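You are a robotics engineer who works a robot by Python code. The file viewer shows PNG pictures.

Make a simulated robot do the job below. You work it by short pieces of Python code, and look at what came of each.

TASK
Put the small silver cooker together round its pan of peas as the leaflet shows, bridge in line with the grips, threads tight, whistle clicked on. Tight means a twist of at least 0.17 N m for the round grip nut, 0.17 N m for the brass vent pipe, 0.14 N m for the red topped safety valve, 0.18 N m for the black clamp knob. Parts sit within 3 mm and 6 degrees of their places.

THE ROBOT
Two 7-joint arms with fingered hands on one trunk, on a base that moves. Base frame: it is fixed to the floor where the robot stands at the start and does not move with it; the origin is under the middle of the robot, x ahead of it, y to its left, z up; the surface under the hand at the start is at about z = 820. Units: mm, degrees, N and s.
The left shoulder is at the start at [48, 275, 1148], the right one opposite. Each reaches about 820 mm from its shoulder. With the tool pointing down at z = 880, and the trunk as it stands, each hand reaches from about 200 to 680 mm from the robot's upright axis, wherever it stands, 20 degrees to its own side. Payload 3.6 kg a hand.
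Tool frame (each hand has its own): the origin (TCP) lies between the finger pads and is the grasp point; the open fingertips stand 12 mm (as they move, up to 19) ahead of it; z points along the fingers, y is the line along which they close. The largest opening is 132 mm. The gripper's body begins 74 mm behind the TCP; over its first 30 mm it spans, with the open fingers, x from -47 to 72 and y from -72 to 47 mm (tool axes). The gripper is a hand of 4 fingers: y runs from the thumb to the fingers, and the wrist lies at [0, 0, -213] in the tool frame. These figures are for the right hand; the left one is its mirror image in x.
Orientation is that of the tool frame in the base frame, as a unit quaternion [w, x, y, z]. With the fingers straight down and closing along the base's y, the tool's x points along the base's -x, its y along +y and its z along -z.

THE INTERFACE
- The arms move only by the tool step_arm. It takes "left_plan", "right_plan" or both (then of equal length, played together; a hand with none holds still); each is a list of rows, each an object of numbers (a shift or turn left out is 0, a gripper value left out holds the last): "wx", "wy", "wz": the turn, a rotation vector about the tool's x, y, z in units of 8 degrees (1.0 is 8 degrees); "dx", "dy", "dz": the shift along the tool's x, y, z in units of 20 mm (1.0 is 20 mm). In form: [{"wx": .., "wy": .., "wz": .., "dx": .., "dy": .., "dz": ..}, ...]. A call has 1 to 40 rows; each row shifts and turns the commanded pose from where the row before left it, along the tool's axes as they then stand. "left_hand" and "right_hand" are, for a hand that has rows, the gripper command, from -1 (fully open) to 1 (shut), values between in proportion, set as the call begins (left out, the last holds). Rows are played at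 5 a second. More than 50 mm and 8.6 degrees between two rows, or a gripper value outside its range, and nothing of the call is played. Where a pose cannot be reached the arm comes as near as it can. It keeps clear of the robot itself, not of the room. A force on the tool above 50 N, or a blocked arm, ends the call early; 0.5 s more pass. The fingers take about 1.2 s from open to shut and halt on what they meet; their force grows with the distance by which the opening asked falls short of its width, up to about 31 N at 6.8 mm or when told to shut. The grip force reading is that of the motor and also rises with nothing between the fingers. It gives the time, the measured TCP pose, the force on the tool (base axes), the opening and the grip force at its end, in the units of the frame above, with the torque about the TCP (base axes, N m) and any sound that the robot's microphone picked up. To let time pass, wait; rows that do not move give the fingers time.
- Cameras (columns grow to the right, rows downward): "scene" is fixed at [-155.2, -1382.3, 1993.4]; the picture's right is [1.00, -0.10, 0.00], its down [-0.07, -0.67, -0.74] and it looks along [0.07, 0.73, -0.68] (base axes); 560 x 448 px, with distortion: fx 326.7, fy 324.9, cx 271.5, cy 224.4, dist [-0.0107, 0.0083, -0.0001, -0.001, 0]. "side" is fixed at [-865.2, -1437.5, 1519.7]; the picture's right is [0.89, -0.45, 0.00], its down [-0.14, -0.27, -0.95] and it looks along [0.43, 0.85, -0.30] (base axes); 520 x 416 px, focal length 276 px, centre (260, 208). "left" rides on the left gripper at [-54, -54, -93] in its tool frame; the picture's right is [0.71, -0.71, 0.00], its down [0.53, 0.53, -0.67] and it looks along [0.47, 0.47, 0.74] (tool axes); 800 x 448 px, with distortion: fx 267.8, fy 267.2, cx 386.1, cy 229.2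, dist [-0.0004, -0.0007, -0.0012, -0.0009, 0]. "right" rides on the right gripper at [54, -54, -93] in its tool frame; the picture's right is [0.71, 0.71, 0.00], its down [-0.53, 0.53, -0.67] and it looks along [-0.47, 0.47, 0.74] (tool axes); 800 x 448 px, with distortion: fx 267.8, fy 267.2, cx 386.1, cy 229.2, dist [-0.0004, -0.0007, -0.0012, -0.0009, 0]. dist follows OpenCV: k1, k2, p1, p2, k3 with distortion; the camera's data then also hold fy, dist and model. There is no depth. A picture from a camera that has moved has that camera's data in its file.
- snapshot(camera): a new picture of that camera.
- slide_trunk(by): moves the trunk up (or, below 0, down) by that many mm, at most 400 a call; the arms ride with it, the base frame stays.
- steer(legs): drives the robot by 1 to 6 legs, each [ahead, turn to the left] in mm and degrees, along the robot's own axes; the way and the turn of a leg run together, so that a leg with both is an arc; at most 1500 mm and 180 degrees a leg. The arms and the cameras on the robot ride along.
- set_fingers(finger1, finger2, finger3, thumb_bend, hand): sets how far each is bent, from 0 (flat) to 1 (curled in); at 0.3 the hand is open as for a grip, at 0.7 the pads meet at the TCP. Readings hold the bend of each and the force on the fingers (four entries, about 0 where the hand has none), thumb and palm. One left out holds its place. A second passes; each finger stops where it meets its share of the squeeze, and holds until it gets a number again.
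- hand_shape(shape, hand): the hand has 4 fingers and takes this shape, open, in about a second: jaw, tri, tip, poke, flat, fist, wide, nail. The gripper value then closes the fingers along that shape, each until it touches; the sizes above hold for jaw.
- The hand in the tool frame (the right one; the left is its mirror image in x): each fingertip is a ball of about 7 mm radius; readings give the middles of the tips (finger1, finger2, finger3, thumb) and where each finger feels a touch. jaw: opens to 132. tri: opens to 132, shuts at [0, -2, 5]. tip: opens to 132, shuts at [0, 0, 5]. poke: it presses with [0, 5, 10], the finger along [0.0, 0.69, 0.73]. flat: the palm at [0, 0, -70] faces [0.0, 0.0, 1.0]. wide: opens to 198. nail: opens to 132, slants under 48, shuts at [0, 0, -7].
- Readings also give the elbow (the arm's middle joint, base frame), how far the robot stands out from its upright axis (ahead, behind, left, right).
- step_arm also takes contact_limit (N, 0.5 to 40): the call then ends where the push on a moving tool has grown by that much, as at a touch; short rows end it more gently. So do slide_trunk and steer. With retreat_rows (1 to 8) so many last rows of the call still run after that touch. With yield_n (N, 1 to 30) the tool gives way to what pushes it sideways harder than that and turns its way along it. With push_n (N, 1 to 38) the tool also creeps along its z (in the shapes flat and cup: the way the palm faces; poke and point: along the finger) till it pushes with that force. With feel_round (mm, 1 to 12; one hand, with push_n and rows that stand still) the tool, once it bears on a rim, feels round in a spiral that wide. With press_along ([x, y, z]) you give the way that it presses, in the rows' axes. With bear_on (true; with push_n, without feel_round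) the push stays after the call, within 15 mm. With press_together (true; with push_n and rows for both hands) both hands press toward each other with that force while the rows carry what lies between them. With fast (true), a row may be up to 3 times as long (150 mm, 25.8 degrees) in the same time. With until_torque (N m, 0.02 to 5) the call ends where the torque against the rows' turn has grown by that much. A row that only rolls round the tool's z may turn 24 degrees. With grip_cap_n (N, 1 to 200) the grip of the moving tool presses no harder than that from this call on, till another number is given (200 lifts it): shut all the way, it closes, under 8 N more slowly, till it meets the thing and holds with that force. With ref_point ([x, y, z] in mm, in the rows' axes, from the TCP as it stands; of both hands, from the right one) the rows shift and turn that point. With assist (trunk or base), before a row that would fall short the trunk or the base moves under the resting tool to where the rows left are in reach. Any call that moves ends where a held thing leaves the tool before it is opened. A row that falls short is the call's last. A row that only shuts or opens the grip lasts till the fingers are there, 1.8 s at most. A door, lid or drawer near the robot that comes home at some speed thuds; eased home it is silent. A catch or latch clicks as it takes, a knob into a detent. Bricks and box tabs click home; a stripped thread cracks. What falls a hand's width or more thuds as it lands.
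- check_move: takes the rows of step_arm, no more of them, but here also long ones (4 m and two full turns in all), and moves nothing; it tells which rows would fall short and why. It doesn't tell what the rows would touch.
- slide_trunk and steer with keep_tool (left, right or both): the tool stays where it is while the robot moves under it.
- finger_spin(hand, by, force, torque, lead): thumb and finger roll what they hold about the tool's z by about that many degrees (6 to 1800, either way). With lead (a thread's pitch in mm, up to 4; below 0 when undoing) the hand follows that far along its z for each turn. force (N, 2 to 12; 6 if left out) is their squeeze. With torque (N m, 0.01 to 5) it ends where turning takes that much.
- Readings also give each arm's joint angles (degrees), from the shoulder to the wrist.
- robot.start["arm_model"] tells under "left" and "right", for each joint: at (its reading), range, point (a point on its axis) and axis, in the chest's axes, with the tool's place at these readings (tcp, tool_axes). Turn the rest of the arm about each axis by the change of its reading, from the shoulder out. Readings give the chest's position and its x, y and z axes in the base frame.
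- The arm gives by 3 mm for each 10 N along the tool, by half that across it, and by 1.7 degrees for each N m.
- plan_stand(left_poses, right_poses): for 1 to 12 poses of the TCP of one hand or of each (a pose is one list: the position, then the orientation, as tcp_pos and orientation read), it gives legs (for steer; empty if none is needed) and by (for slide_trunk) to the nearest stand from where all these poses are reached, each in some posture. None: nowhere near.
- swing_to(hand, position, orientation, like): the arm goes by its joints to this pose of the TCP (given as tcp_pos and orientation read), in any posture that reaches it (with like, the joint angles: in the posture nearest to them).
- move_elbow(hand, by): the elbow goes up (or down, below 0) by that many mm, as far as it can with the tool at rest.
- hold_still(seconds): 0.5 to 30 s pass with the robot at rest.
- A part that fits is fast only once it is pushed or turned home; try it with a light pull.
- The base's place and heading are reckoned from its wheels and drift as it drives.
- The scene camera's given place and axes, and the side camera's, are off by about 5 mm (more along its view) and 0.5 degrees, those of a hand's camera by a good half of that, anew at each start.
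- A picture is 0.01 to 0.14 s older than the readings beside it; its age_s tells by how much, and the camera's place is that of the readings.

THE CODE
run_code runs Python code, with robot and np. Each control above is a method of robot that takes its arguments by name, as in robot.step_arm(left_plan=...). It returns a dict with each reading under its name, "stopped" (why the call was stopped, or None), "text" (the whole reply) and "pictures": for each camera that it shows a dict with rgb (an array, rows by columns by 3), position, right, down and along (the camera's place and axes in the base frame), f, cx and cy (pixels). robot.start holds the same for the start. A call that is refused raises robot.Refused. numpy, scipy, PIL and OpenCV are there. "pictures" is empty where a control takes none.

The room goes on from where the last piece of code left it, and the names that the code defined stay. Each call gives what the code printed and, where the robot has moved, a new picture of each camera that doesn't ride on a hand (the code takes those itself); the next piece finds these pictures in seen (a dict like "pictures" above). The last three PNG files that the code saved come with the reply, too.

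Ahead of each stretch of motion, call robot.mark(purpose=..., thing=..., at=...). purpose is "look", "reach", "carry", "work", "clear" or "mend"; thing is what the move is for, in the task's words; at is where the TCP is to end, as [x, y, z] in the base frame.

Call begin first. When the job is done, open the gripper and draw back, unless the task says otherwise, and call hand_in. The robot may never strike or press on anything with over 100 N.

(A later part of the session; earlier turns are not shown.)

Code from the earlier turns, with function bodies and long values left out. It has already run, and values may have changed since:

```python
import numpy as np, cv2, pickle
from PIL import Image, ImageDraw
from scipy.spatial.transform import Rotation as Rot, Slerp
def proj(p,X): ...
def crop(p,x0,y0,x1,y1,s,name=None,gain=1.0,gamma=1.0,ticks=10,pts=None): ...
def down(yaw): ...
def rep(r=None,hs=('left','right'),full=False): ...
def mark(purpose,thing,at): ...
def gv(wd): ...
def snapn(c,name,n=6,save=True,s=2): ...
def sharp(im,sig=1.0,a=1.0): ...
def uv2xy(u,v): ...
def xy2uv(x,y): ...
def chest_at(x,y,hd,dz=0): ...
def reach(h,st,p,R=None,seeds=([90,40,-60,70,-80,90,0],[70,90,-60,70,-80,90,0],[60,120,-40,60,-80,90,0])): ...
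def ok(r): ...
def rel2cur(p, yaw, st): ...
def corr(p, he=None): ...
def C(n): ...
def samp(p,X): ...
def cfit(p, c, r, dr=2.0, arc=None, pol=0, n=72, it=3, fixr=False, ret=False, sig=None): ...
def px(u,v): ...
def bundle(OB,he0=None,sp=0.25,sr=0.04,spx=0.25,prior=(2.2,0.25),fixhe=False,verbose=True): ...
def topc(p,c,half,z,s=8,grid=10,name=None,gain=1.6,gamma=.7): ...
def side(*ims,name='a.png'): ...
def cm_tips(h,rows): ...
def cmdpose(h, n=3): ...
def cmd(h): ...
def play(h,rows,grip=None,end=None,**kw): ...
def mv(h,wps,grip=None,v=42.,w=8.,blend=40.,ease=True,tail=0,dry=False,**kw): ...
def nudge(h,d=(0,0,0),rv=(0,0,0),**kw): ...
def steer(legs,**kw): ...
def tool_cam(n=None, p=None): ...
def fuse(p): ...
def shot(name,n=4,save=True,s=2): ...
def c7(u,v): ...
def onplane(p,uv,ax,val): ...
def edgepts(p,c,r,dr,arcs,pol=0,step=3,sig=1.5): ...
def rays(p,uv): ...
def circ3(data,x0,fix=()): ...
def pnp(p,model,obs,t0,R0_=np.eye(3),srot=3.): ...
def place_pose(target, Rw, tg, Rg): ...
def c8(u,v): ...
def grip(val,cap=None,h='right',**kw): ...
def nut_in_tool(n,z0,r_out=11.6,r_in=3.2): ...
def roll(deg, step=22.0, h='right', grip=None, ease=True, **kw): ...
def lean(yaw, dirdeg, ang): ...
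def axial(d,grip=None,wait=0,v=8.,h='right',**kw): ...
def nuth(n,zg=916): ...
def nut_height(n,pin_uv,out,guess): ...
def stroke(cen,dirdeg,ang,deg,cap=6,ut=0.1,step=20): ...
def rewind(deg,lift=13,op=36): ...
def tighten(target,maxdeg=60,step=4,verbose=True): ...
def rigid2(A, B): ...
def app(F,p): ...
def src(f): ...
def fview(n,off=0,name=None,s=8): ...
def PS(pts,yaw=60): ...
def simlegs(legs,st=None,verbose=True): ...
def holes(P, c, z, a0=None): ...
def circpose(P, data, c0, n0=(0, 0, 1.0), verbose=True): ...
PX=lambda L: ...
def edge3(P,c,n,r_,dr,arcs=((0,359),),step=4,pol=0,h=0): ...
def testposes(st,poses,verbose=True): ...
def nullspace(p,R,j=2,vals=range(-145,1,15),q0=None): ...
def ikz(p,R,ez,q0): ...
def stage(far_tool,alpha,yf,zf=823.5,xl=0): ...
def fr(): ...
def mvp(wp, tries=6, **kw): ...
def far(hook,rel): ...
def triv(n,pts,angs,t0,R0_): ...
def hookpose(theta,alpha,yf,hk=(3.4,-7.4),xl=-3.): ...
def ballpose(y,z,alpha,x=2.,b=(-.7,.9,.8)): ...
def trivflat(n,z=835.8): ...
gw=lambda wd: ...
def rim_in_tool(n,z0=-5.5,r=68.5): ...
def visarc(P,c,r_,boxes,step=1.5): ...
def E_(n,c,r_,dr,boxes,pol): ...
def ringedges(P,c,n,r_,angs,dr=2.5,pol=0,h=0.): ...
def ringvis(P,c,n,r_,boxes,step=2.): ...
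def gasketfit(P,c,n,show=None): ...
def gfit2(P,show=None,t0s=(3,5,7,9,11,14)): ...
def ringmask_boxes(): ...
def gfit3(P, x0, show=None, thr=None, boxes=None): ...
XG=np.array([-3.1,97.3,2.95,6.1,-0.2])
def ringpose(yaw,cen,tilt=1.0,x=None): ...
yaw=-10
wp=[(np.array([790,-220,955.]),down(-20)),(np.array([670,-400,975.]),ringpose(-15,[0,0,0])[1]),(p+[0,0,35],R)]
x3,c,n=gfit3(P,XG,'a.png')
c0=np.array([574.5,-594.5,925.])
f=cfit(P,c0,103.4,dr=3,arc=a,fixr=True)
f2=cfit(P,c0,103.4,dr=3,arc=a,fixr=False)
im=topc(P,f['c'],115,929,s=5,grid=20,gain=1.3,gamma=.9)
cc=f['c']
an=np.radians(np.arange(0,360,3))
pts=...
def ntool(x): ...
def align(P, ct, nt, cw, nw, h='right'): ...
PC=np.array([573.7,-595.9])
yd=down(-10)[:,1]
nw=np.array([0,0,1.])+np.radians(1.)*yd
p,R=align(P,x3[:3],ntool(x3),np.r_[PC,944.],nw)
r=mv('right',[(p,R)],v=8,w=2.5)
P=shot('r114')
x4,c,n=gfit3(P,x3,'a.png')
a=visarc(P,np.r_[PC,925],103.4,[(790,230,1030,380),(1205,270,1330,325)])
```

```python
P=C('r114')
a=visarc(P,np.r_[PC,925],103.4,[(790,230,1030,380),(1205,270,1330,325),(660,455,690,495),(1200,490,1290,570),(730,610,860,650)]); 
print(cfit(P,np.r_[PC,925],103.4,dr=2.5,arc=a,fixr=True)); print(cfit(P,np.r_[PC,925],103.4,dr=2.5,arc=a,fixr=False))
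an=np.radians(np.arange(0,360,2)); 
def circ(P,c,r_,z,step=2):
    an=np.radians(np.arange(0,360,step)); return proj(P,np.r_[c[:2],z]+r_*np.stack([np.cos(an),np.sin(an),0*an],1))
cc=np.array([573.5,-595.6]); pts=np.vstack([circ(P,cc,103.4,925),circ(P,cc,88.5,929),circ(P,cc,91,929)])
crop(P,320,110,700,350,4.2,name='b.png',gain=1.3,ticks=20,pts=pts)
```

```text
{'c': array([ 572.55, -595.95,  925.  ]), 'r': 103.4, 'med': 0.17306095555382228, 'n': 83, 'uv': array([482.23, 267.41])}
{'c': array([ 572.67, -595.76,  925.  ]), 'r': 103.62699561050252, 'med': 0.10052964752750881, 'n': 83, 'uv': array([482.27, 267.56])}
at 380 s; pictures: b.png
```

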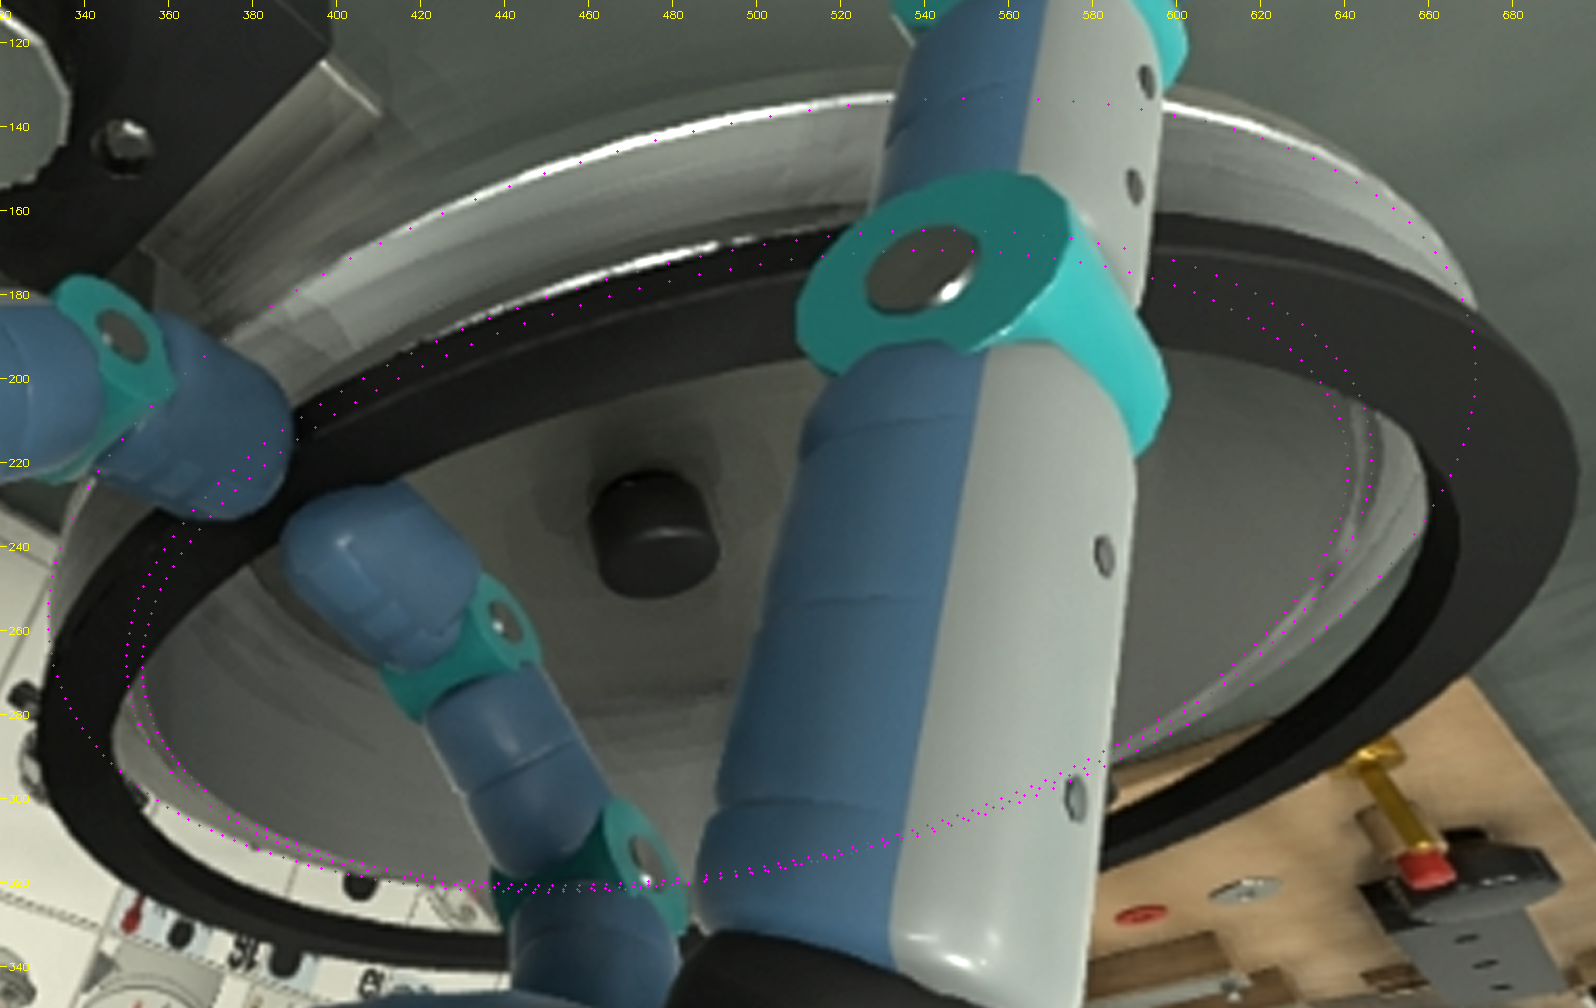

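```python
p,R=cmd('right'); d=np.array([-1.6,-0.5,0])
r=mv('right',[(p+d+[0,0,-4],R),(p+d+[0,0,-14],R)],v=2.5,blend=1,ease=False,contact_limit=2); rep(r,'right'); fr()
P=shot('r115'); x5,c,n=gfit3(P,x4,'a.png')
```

```text
-> off target by [-0.03 -0.49  2.06] [-0.16  0.25  0.11]
stopped: stopped in row 6 (right hand): the force on the tool changed by as much as was asked; the commanded pose now lies on the row's line, as far along as the tool got t 381.5
right p [ 552.7 -691.4  927.8] yaw -9.5 z [0.11, 0.099, -0.989] F [-0.6, -0.4, 0.7] T [-0.04, 0.0, 0.01] w 5.5 g 24.1 nail ff [0.1, 22.2, 0.0, 0.0, 20.3, 0.0] q [33.9, 123.3, -97.5, 67.4, -18.2, 59.6, 49.6]
   right_touch : [None, [1.3, 5.6, -2.3], None, [2.1, -5.2, -2.2]]
   right joints allow a turn about the tool's z of : [130.0, -230.0]
   stopped in row 6 (right hand) : the force on the tool changed by as much as was asked; the commanded pose now lies on the row's line, as far along as the tool got
   tips [[83.2, 0.0, 0.9], [-0.7, 8.7, -7.3], [-76.8, 0.0, 3.8], [0.7, -9.6, -6.8]] [0.18, 0.74, 0.27, 0.62] 
   touch [None, [1.3, 5.6, -2.3], None, [2.1, -5.2, -2.2]]
x [-3.52 96.78  2.66  5.16 -5.25] c [ 572.14 -596.25  936.22] tilt 1.5 top at pinch z -6.1 lowest top [ 556.58 -692.21  933.75]
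at 382 s; pictures: scene, side, r115.png, a.png
```

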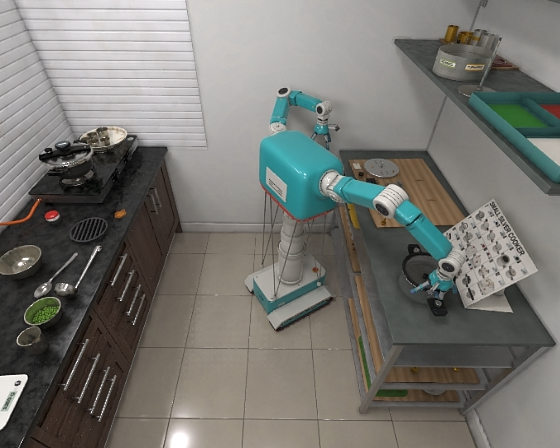

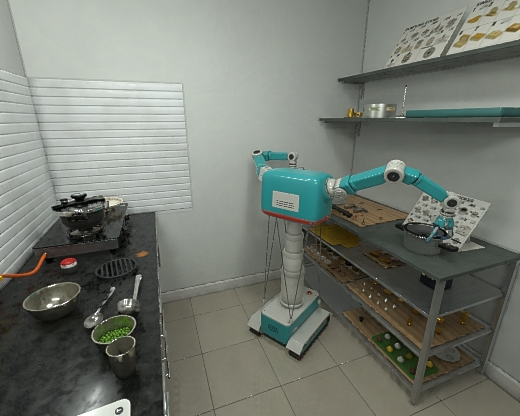

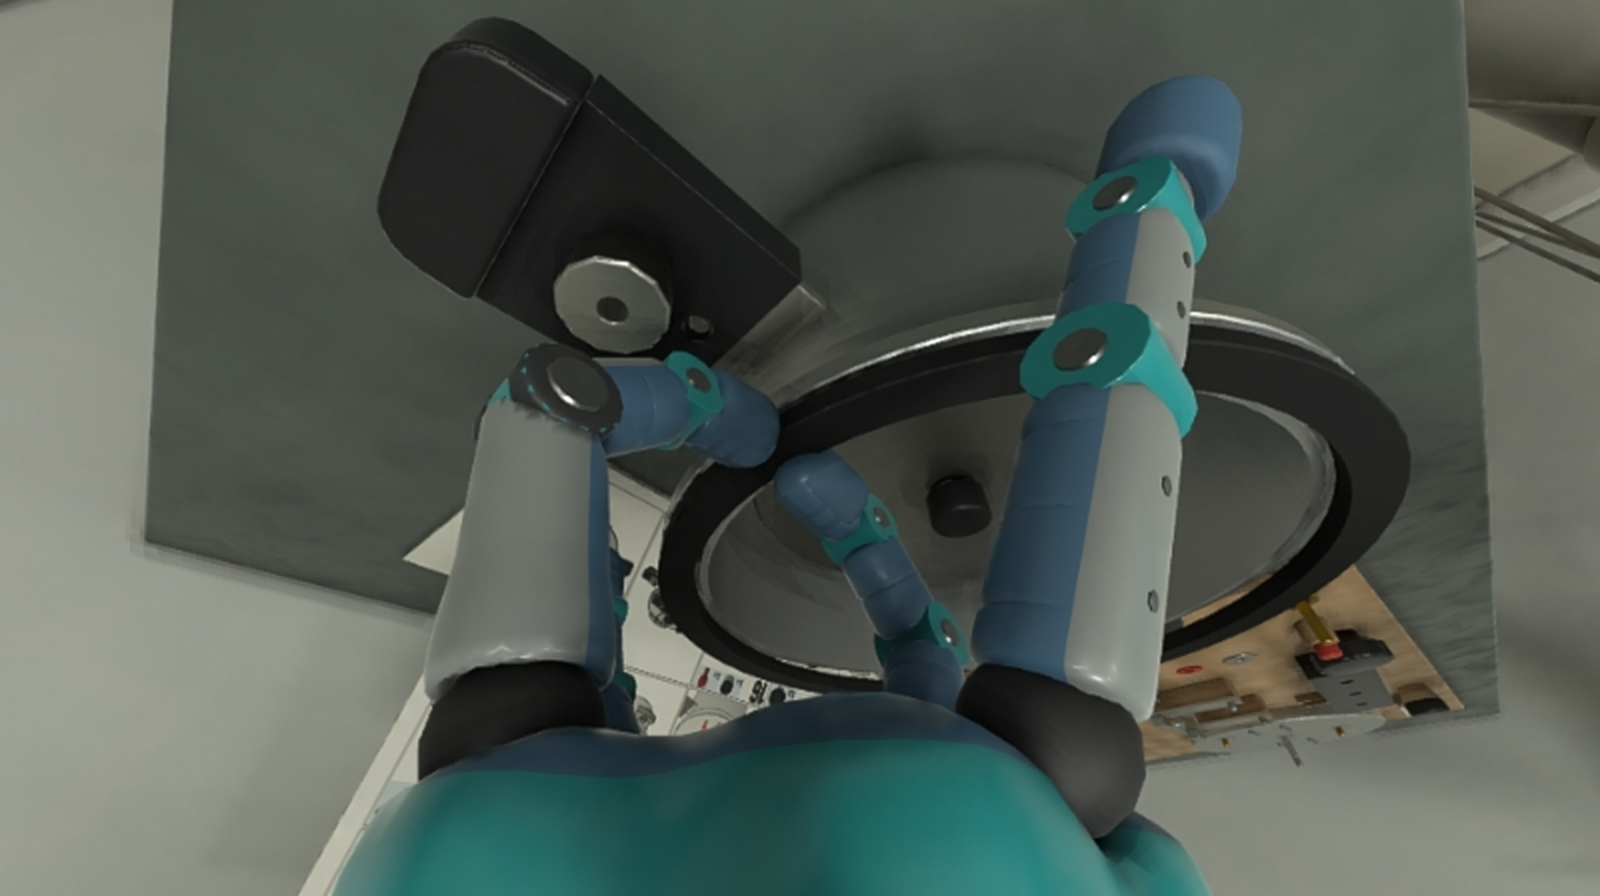

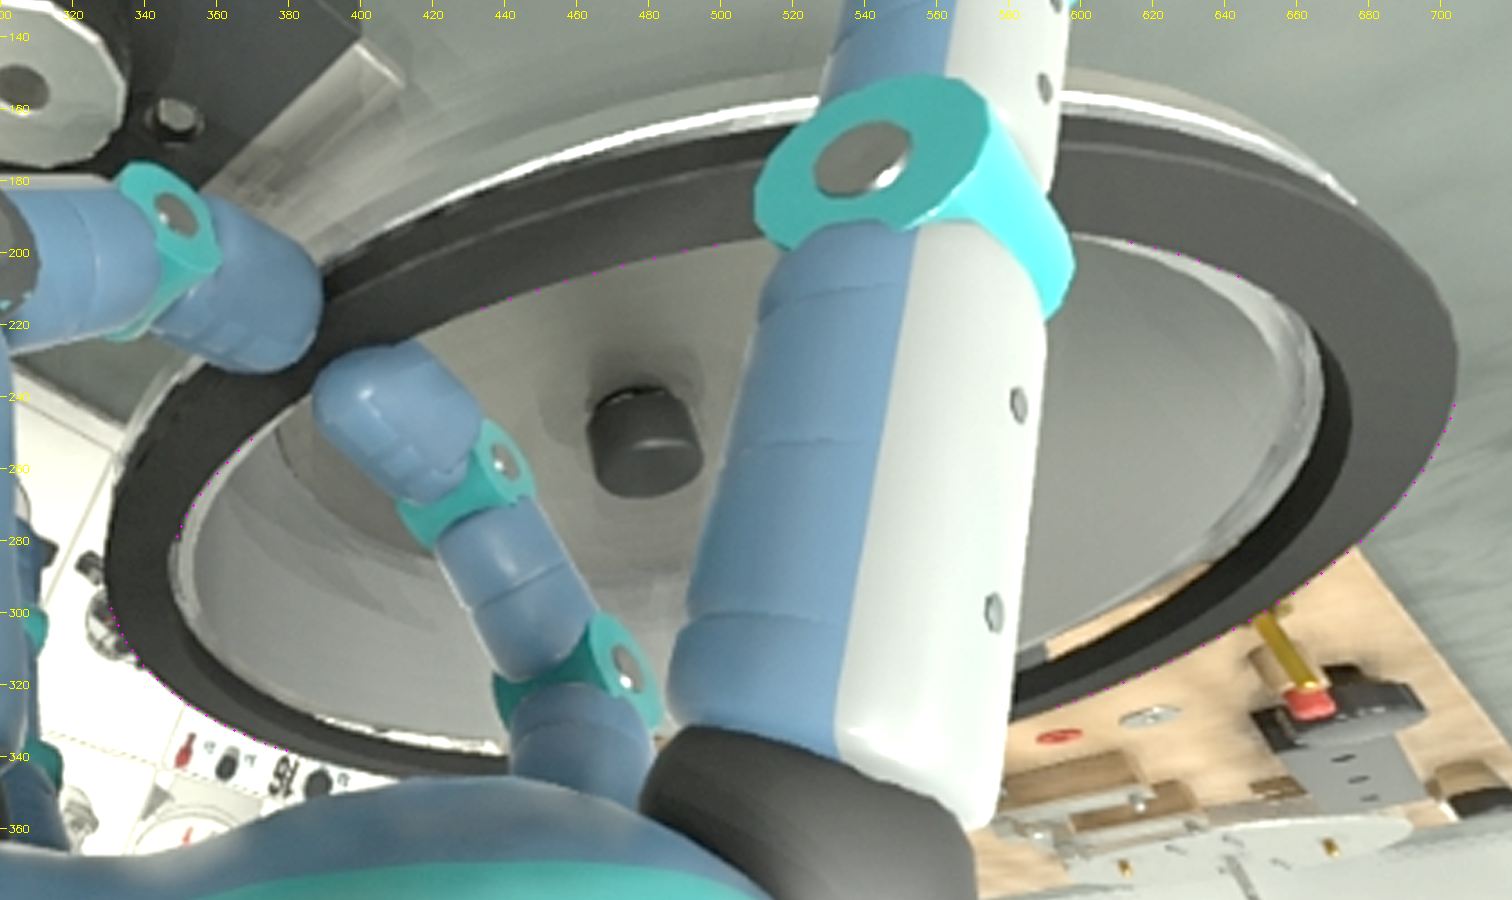

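```python
P=C('r115')
a=visarc(P,np.r_[PC,925],103.4,[(830,280,1030,380),(1205,290,1330,360),(660,465,700,510)]); print(cfit(P,np.r_[572.6,-595.8,925],103.4,dr=2,arc=a,fixr=True))
a=visarc(P,np.r_[PC,929],88.5,[(1230,395,1330,560),(700,510,800,660)]); print(cfit(P,np.r_[572.6,-595.8,929],88.5,dr=2,arc=a,fixr=True),cfit(P,np.r_[572.6,-595.8,929],88.5,dr=2,arc=a,fixr=False))
cc=np.array([572.6,-595.8]); pts=np.vstack([circ(P,cc,103.4,925),circ(P,cc,88.5,929),circ(P,cc,91,929)])
crop(P,320,130,720,360,4,name='b.png',gain=1.3,ticks=20,pts=pts)
```

```text
{'c': array([ 572.94, -594.58,  925.  ]), 'r': 103.4, 'med': 0.4107383963707747, 'n': 35, 'uv': array([486.9 , 286.07])}
{'c': array([ 572.78, -595.23,  929.  ]), 'r': 88.5, 'med': 0.15386098553150163, 'n': 72, 'uv': array([488.  , 291.17])} {'c': array([ 573.13, -594.83,  929.  ]), 'r': 88.83305653544383, 'med': 0.09461039699075968, 'n': 73, 'uv': array([487.95, 291.53])}
at 382 s; pictures: b.png
```

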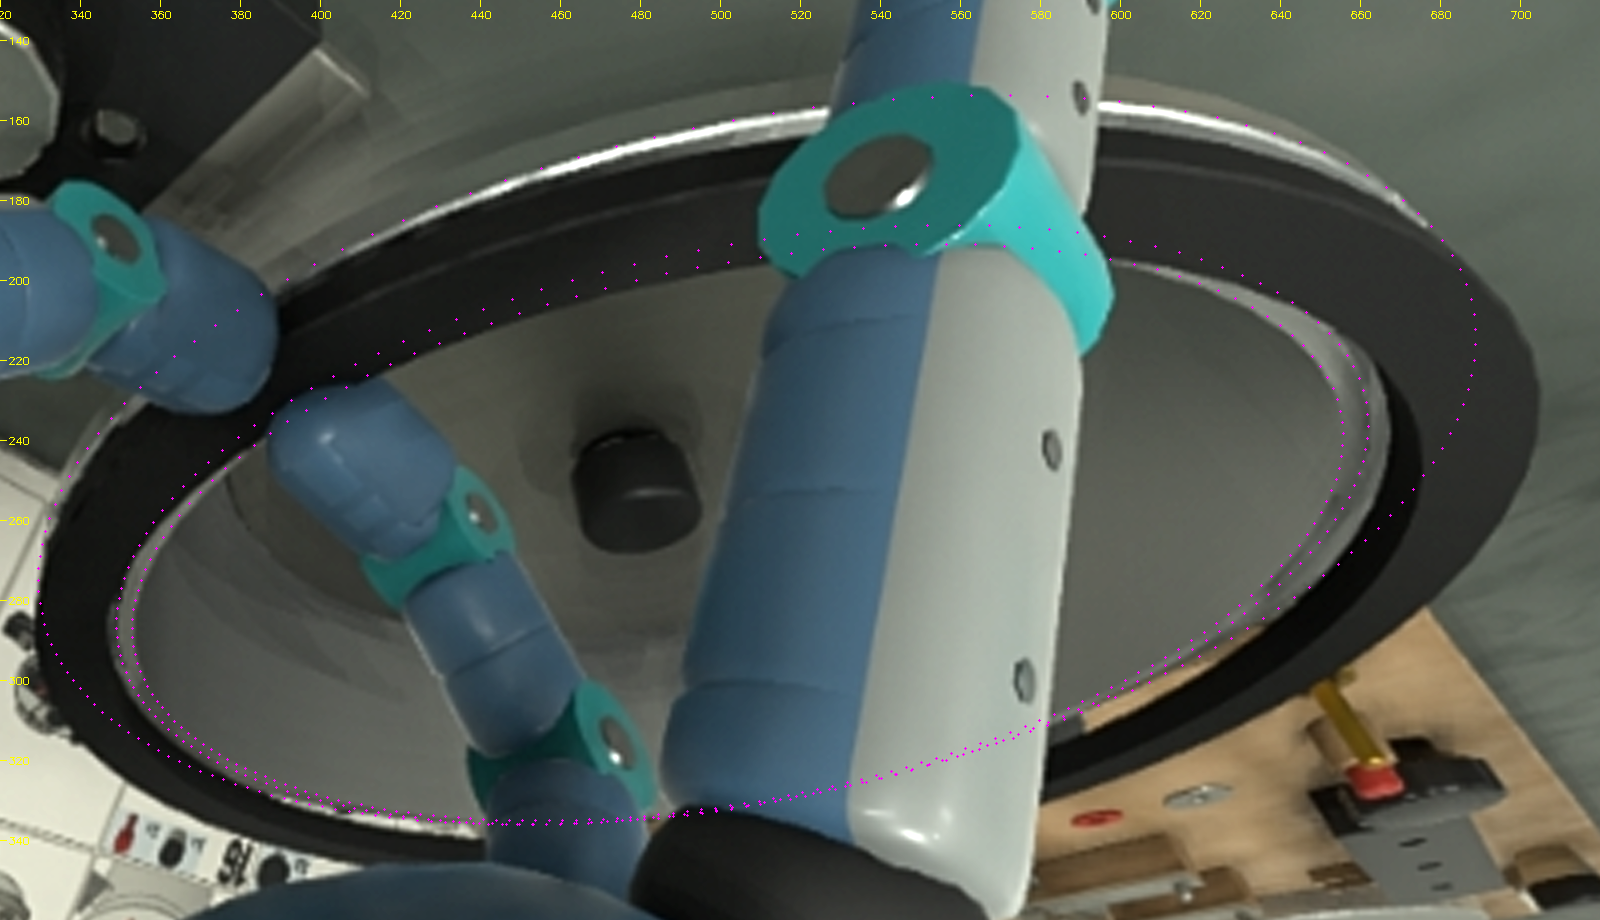

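```python
p,R=cmd('right'); print(p)
r=mv('right',[(p+[0.7,1.5,1.2],R)],v=2,ease=False,tail=1); rep(r,'right'); fr()
P=shot('r116',save=False); x6,c,n=gfit3(P,x5,'a.png')
a=visarc(P,np.r_[PC,929],88.5,[(1230,395,1330,560),(700,510,800,660)]); print(cfit(P,np.r_[572.6,-595.8,929],88.7,dr=2,arc=a,fixr=True))
```

```text
[ 552.88 -691.    928.02]
   -> off target by [-0.18 -0.4  -0.52] [-0.21  0.21  0.05]
stopped: None t 382.2
right p [ 553.4 -689.9  928.7] yaw -9.5 z [0.11, 0.099, -0.989] F [0.1, -0.1, -1.2] T [-0.06, 0.01, 0.01] w 5.4 g 23.7 nail ff [0.0, 20.0, 0.0, 0.0, 20.2, 0.1] q [33.9, 123.6, -97.1, 67.9, -18.5, 59.6, 50.0]
   right_touch : [None, [1.8, 5.5, -2.2], None, [1.2, -5.8, -1.7]]
   right joints allow a turn about the tool's z of : [130.0, -230.0]
   tips [[83.2, 0.0, 0.9], [-0.7, 8.7, -7.3], [-76.8, 0.0, 3.8], [0.7, -9.6, -6.8]] [0.18, 0.74, 0.27, 0.62] 
   touch [None, [1.8, 5.5, -2.2], None, [1.2, -5.8, -1.7]]
x [-3.59 96.53  3.11  5.4  -5.44] c [ 572.74 -595.61  936.78] tilt 1.3 top at pinch z -6.0 lowest top [ 573.37 -692.83  934.54]
{'c': array([ 573.27, -595.44,  929.  ]), 'r': 88.7, 'med': 0.20519917026734902, 'n': 91, 'uv': array([486.58, 289.32])}
at 382 s; pictures: scene, side, a.png
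```

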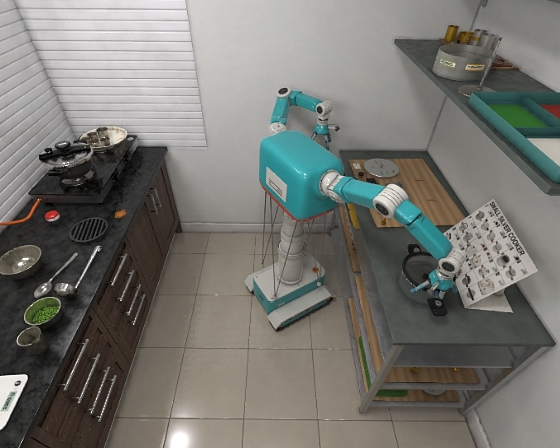

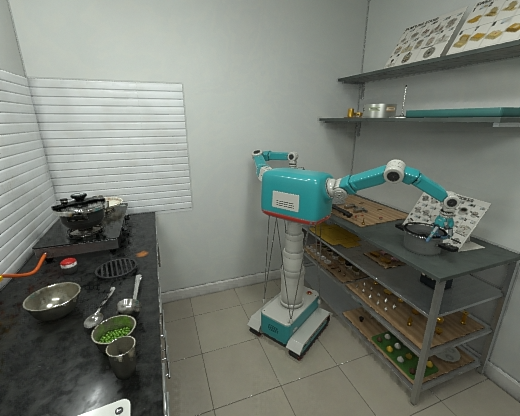

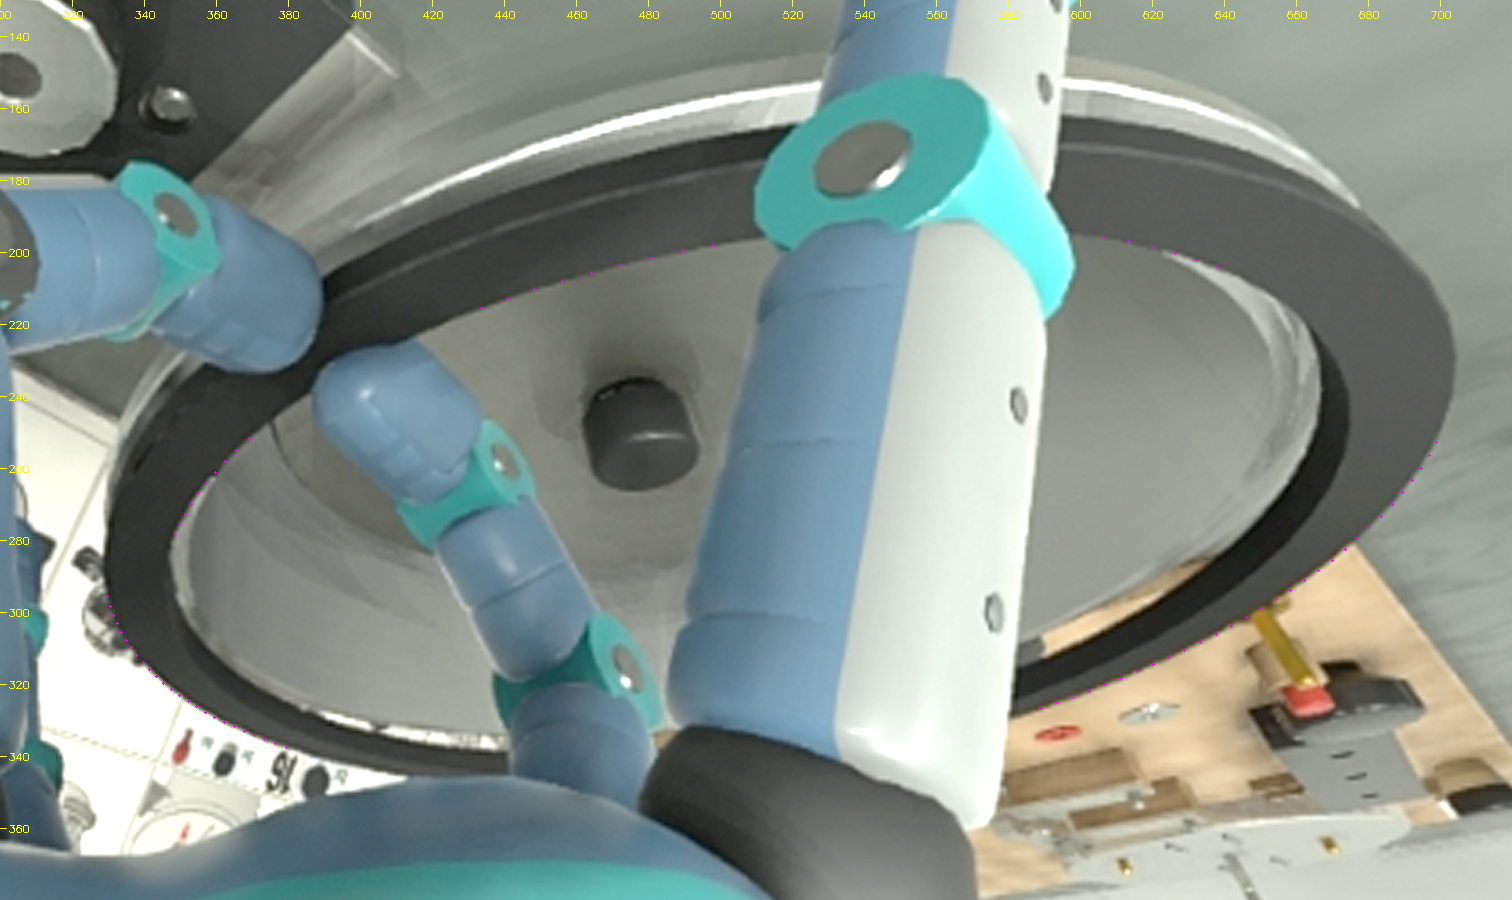

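```python
p,R=cmd('right'); xd=down(-10)[:,0]
R2=Rot.from_rotvec(xd*np.radians(2.5)).as_matrix()@R
print((R2-R)@[0,195,0])
r=mv('right',[(p+[0.4,0.2,0],R2)],v=2,w=1.3,ease=False); rep(r,'right')
P=shot('r117',save=False); x7,c,n=gfit3(P,x6,'a.png')
```

```text
[ 0.15  0.82 -8.47]
   -> off target by [-0.38 -0.1   0.08] [ 0.09  0.08 -0.05]
stopped: None t 382.9
right p [ 553.6 -689.4  929.3] yaw -9.5 z [0.105, 0.061, -0.993] F [0.1, -1.7, -1.6] T [-0.06, 0.06, -0.01] w 5.4 g 23.8 nail ff [0.0, 18.9, 0.0, 0.0, 20.9, 0.0] q [32.8, 124.7, -95.2, 70.5, -21.3, 57.0, 52.3]
   right_touch : [None, [0.6, 4.6, -2.5], None, [1.9, -5.7, -1.8]]
   right joints allow a turn about the tool's z of : [130.0, -240.0]
x [-3.44 96.42  2.74  5.21 -5.74] c [ 572.79 -595.28  934.32] tilt 0.8 top at pinch z -6.1 lowest top [ 630.26 -516.84  932.97]
at 383 s; pictures: scene, side, a.png
```

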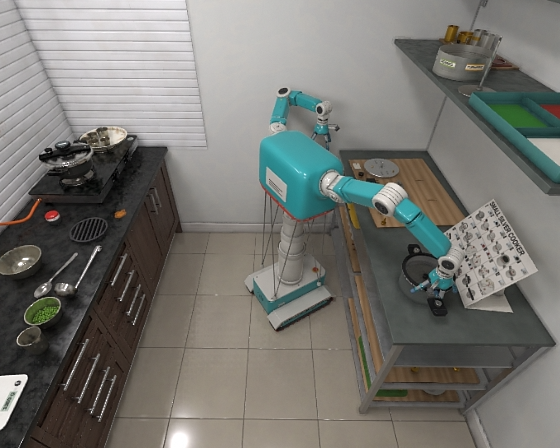

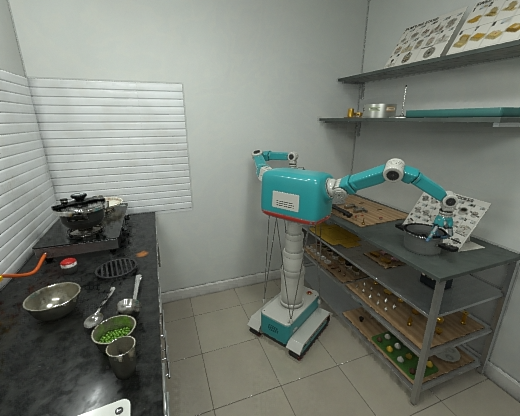

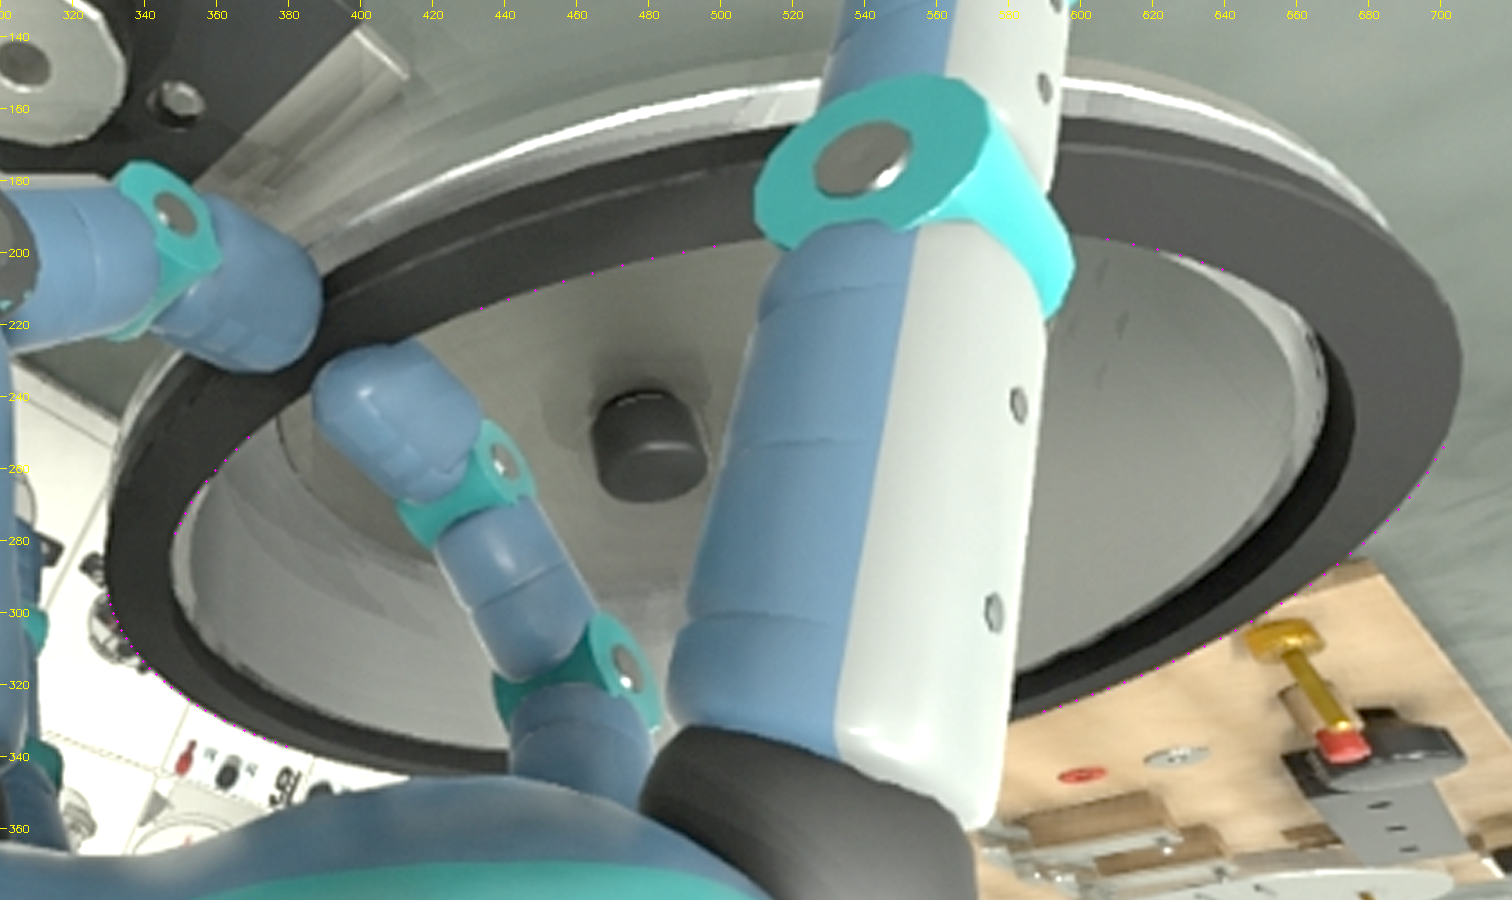

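```python
mark('clear','gasket',[565,-650,985])
p,R=cmd('right')
r=play('right',[dict(dx=0.)]*2,0.70,(p,R)); rep(r,'right'); fr()
r=mv('right',[(p+[0,0,20],R),(np.array([566,-650,985.]),down(-5))],v=20,blend=15); rep(r,'right')
P=shot('r118')
```

```text
stopped: None t 384.6
right p [ 554.3 -690.8  929.7] yaw -9.5 z [0.105, 0.061, -0.993] F [0.6, -0.2, -1.3] T [-0.03, -0.01, -0.02] w 19.8 g 0.0 nail ff [0.0, 0.1, 0.0, 0.0, 0.1, 0.1] q [32.8, 124.8, -95.2, 70.6, -21.4, 56.9, 52.4]
   left_mean force : [-0.11, -0.16, 0.08]
   right_mean force : [-0.15, -0.68, 0.27]
   right joints allow a turn about the tool's z of : [130.0, -240.0]
   tips [[94.4, 0.2, -7.5], [0.2, 15.9, -7.2], [-96.6, -0.5, -9.4], [0.0, -16.9, -7.4]] [0.07, 0.7, 0.06, 0.58] 
   touch [None, [0.6, 4.6, -2.5], None, [1.9, -5.7, -1.8]]
   -> off target by [-0.7  1.4  0. ] [-0.34  0.01 -0.16]
stopped: None t 386.0
right p [ 565.3 -648.6  985. ] yaw -5.2 z [-0.0, -0.006, -1.0] F [1.6, 0.1, 0.1] T [0.02, -0.03, 0.0] w 19.8 g 0.0 nail ff [0.0, 0.0, 0.0, 0.0, 0.0, 0.1] q [26.1, 131.2, -77.0, 78.3, -36.2, 64.1, 64.9]
   right joints allow a turn about the tool's z of : [150.0, -250.0]
at 386 s; pictures: scene, side, r118.png
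```

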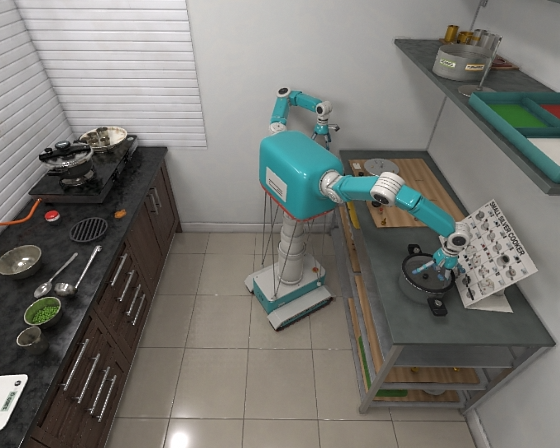

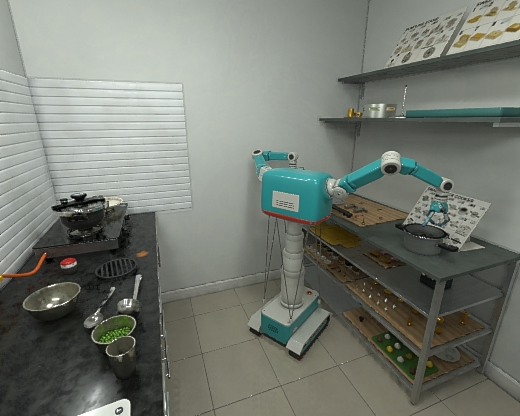

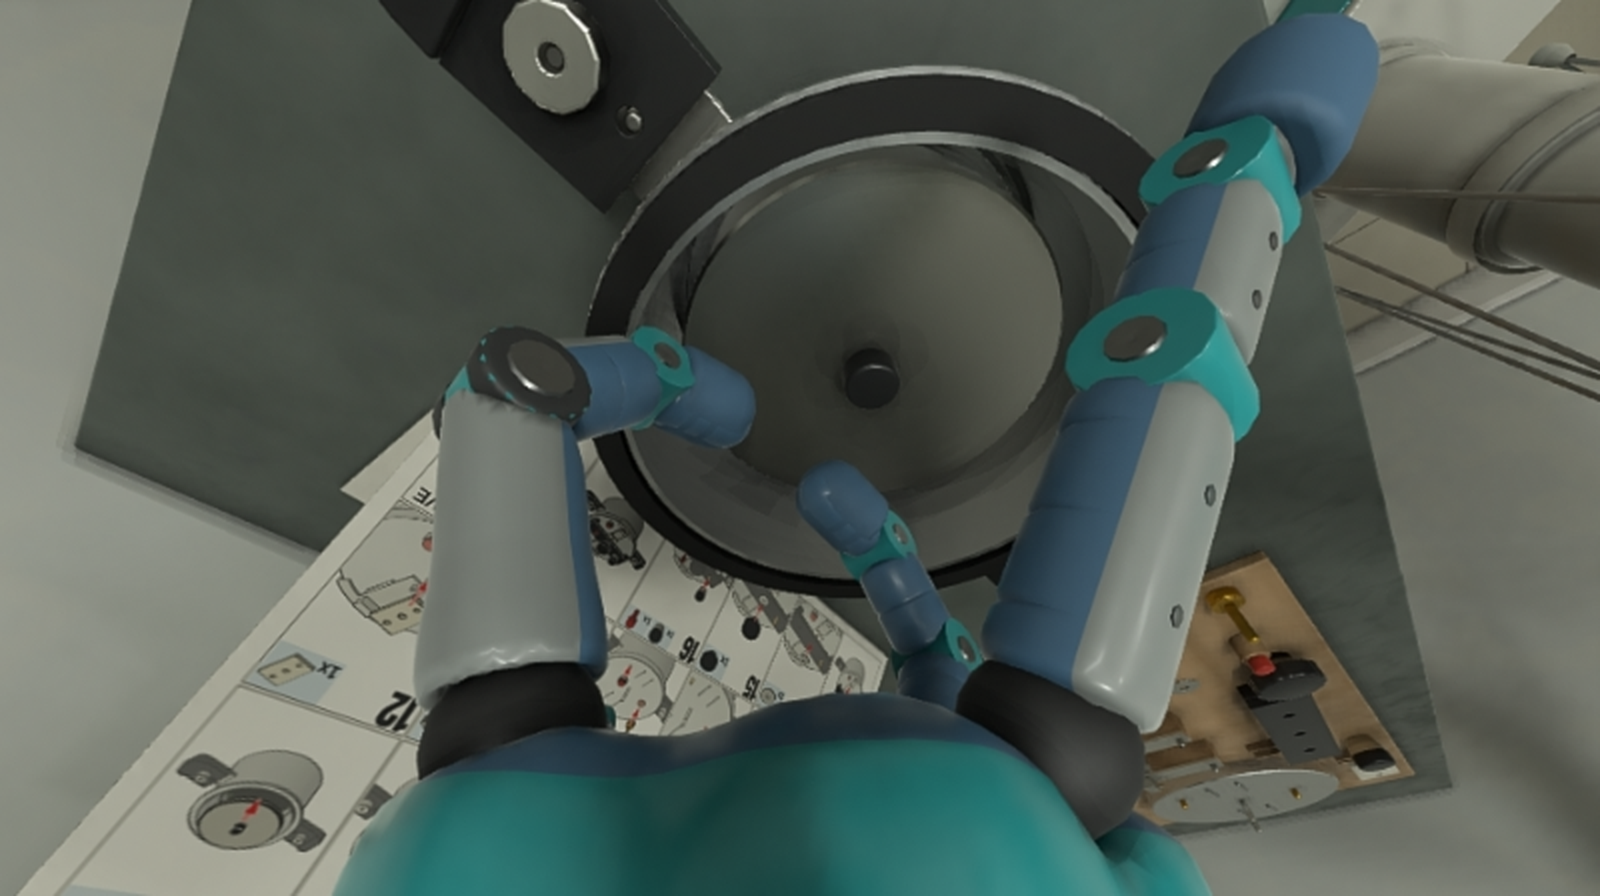

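```python
P=C('r118'); c=np.array([573,-595.5,931.]); n=np.array([0,0,1.])
for dr in (2,1.5,1):
    ai=ringvis(P,c,n,92.2,[(625,100,1120,330)]); ao=ringvis(P,c,n,102.3,[(600,50,1130,260),(600,480,860,610),(920,570,980,610)])
    ui=ringedges(P,c,n,92.2,ai,dr,-1); uo=ringedges(P,c,n,102.3,ao,dr,1)
    c,n=circpose(P,[(92.2,0,ui),(102.3,0,uo)],c,n)
a=visarc(P,np.r_[PC,929],88.5,[(640,100,1120,320),(640,450,840,600)]); print(cfit(P,np.r_[573,-595.5,929],88.7,dr=1.5,arc=a,fixr=True,pol=1))
crop(P,280,20,590,310,4.5,name='a.png',gain=1.5,gamma=.8,ticks=20,pts=np.vstack([ui,uo]))
import os; print(sorted([f for f in os.listdir('.') if f.endswith('.png') and not f.startswith('r')]))
```

```text
c [ 573.6  -595.    932.87] n [0.01 0.01 1.  ] tilt 0.8 toward 47 res 1.79
   c [ 573.59 -594.91  932.97] n [0.   0.01 1.  ] tilt 0.4 toward 53 res 2.26
   c [ 573.59 -594.86  932.98] n [0. 0. 1.] tilt 0.2 toward 38 res 0.86
{'c': array([ 573.75, -594.88,  929.  ]), 'r': 88.7, 'med': 0.09628130458057171, 'n': 97, 'uv': array([438.74, 212.58])}
['a.png', 'b.png', 'c.png', 'l1.png', 'leaf1.png', 'left0.png', 'n0.png', 'n1.png', 'n2.png', 'sc0.png', 'sc_now.png', 'sd_now.png', 'side0.png', 't1.png', 't2.png']
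at 386 s; pictures: a.png
```

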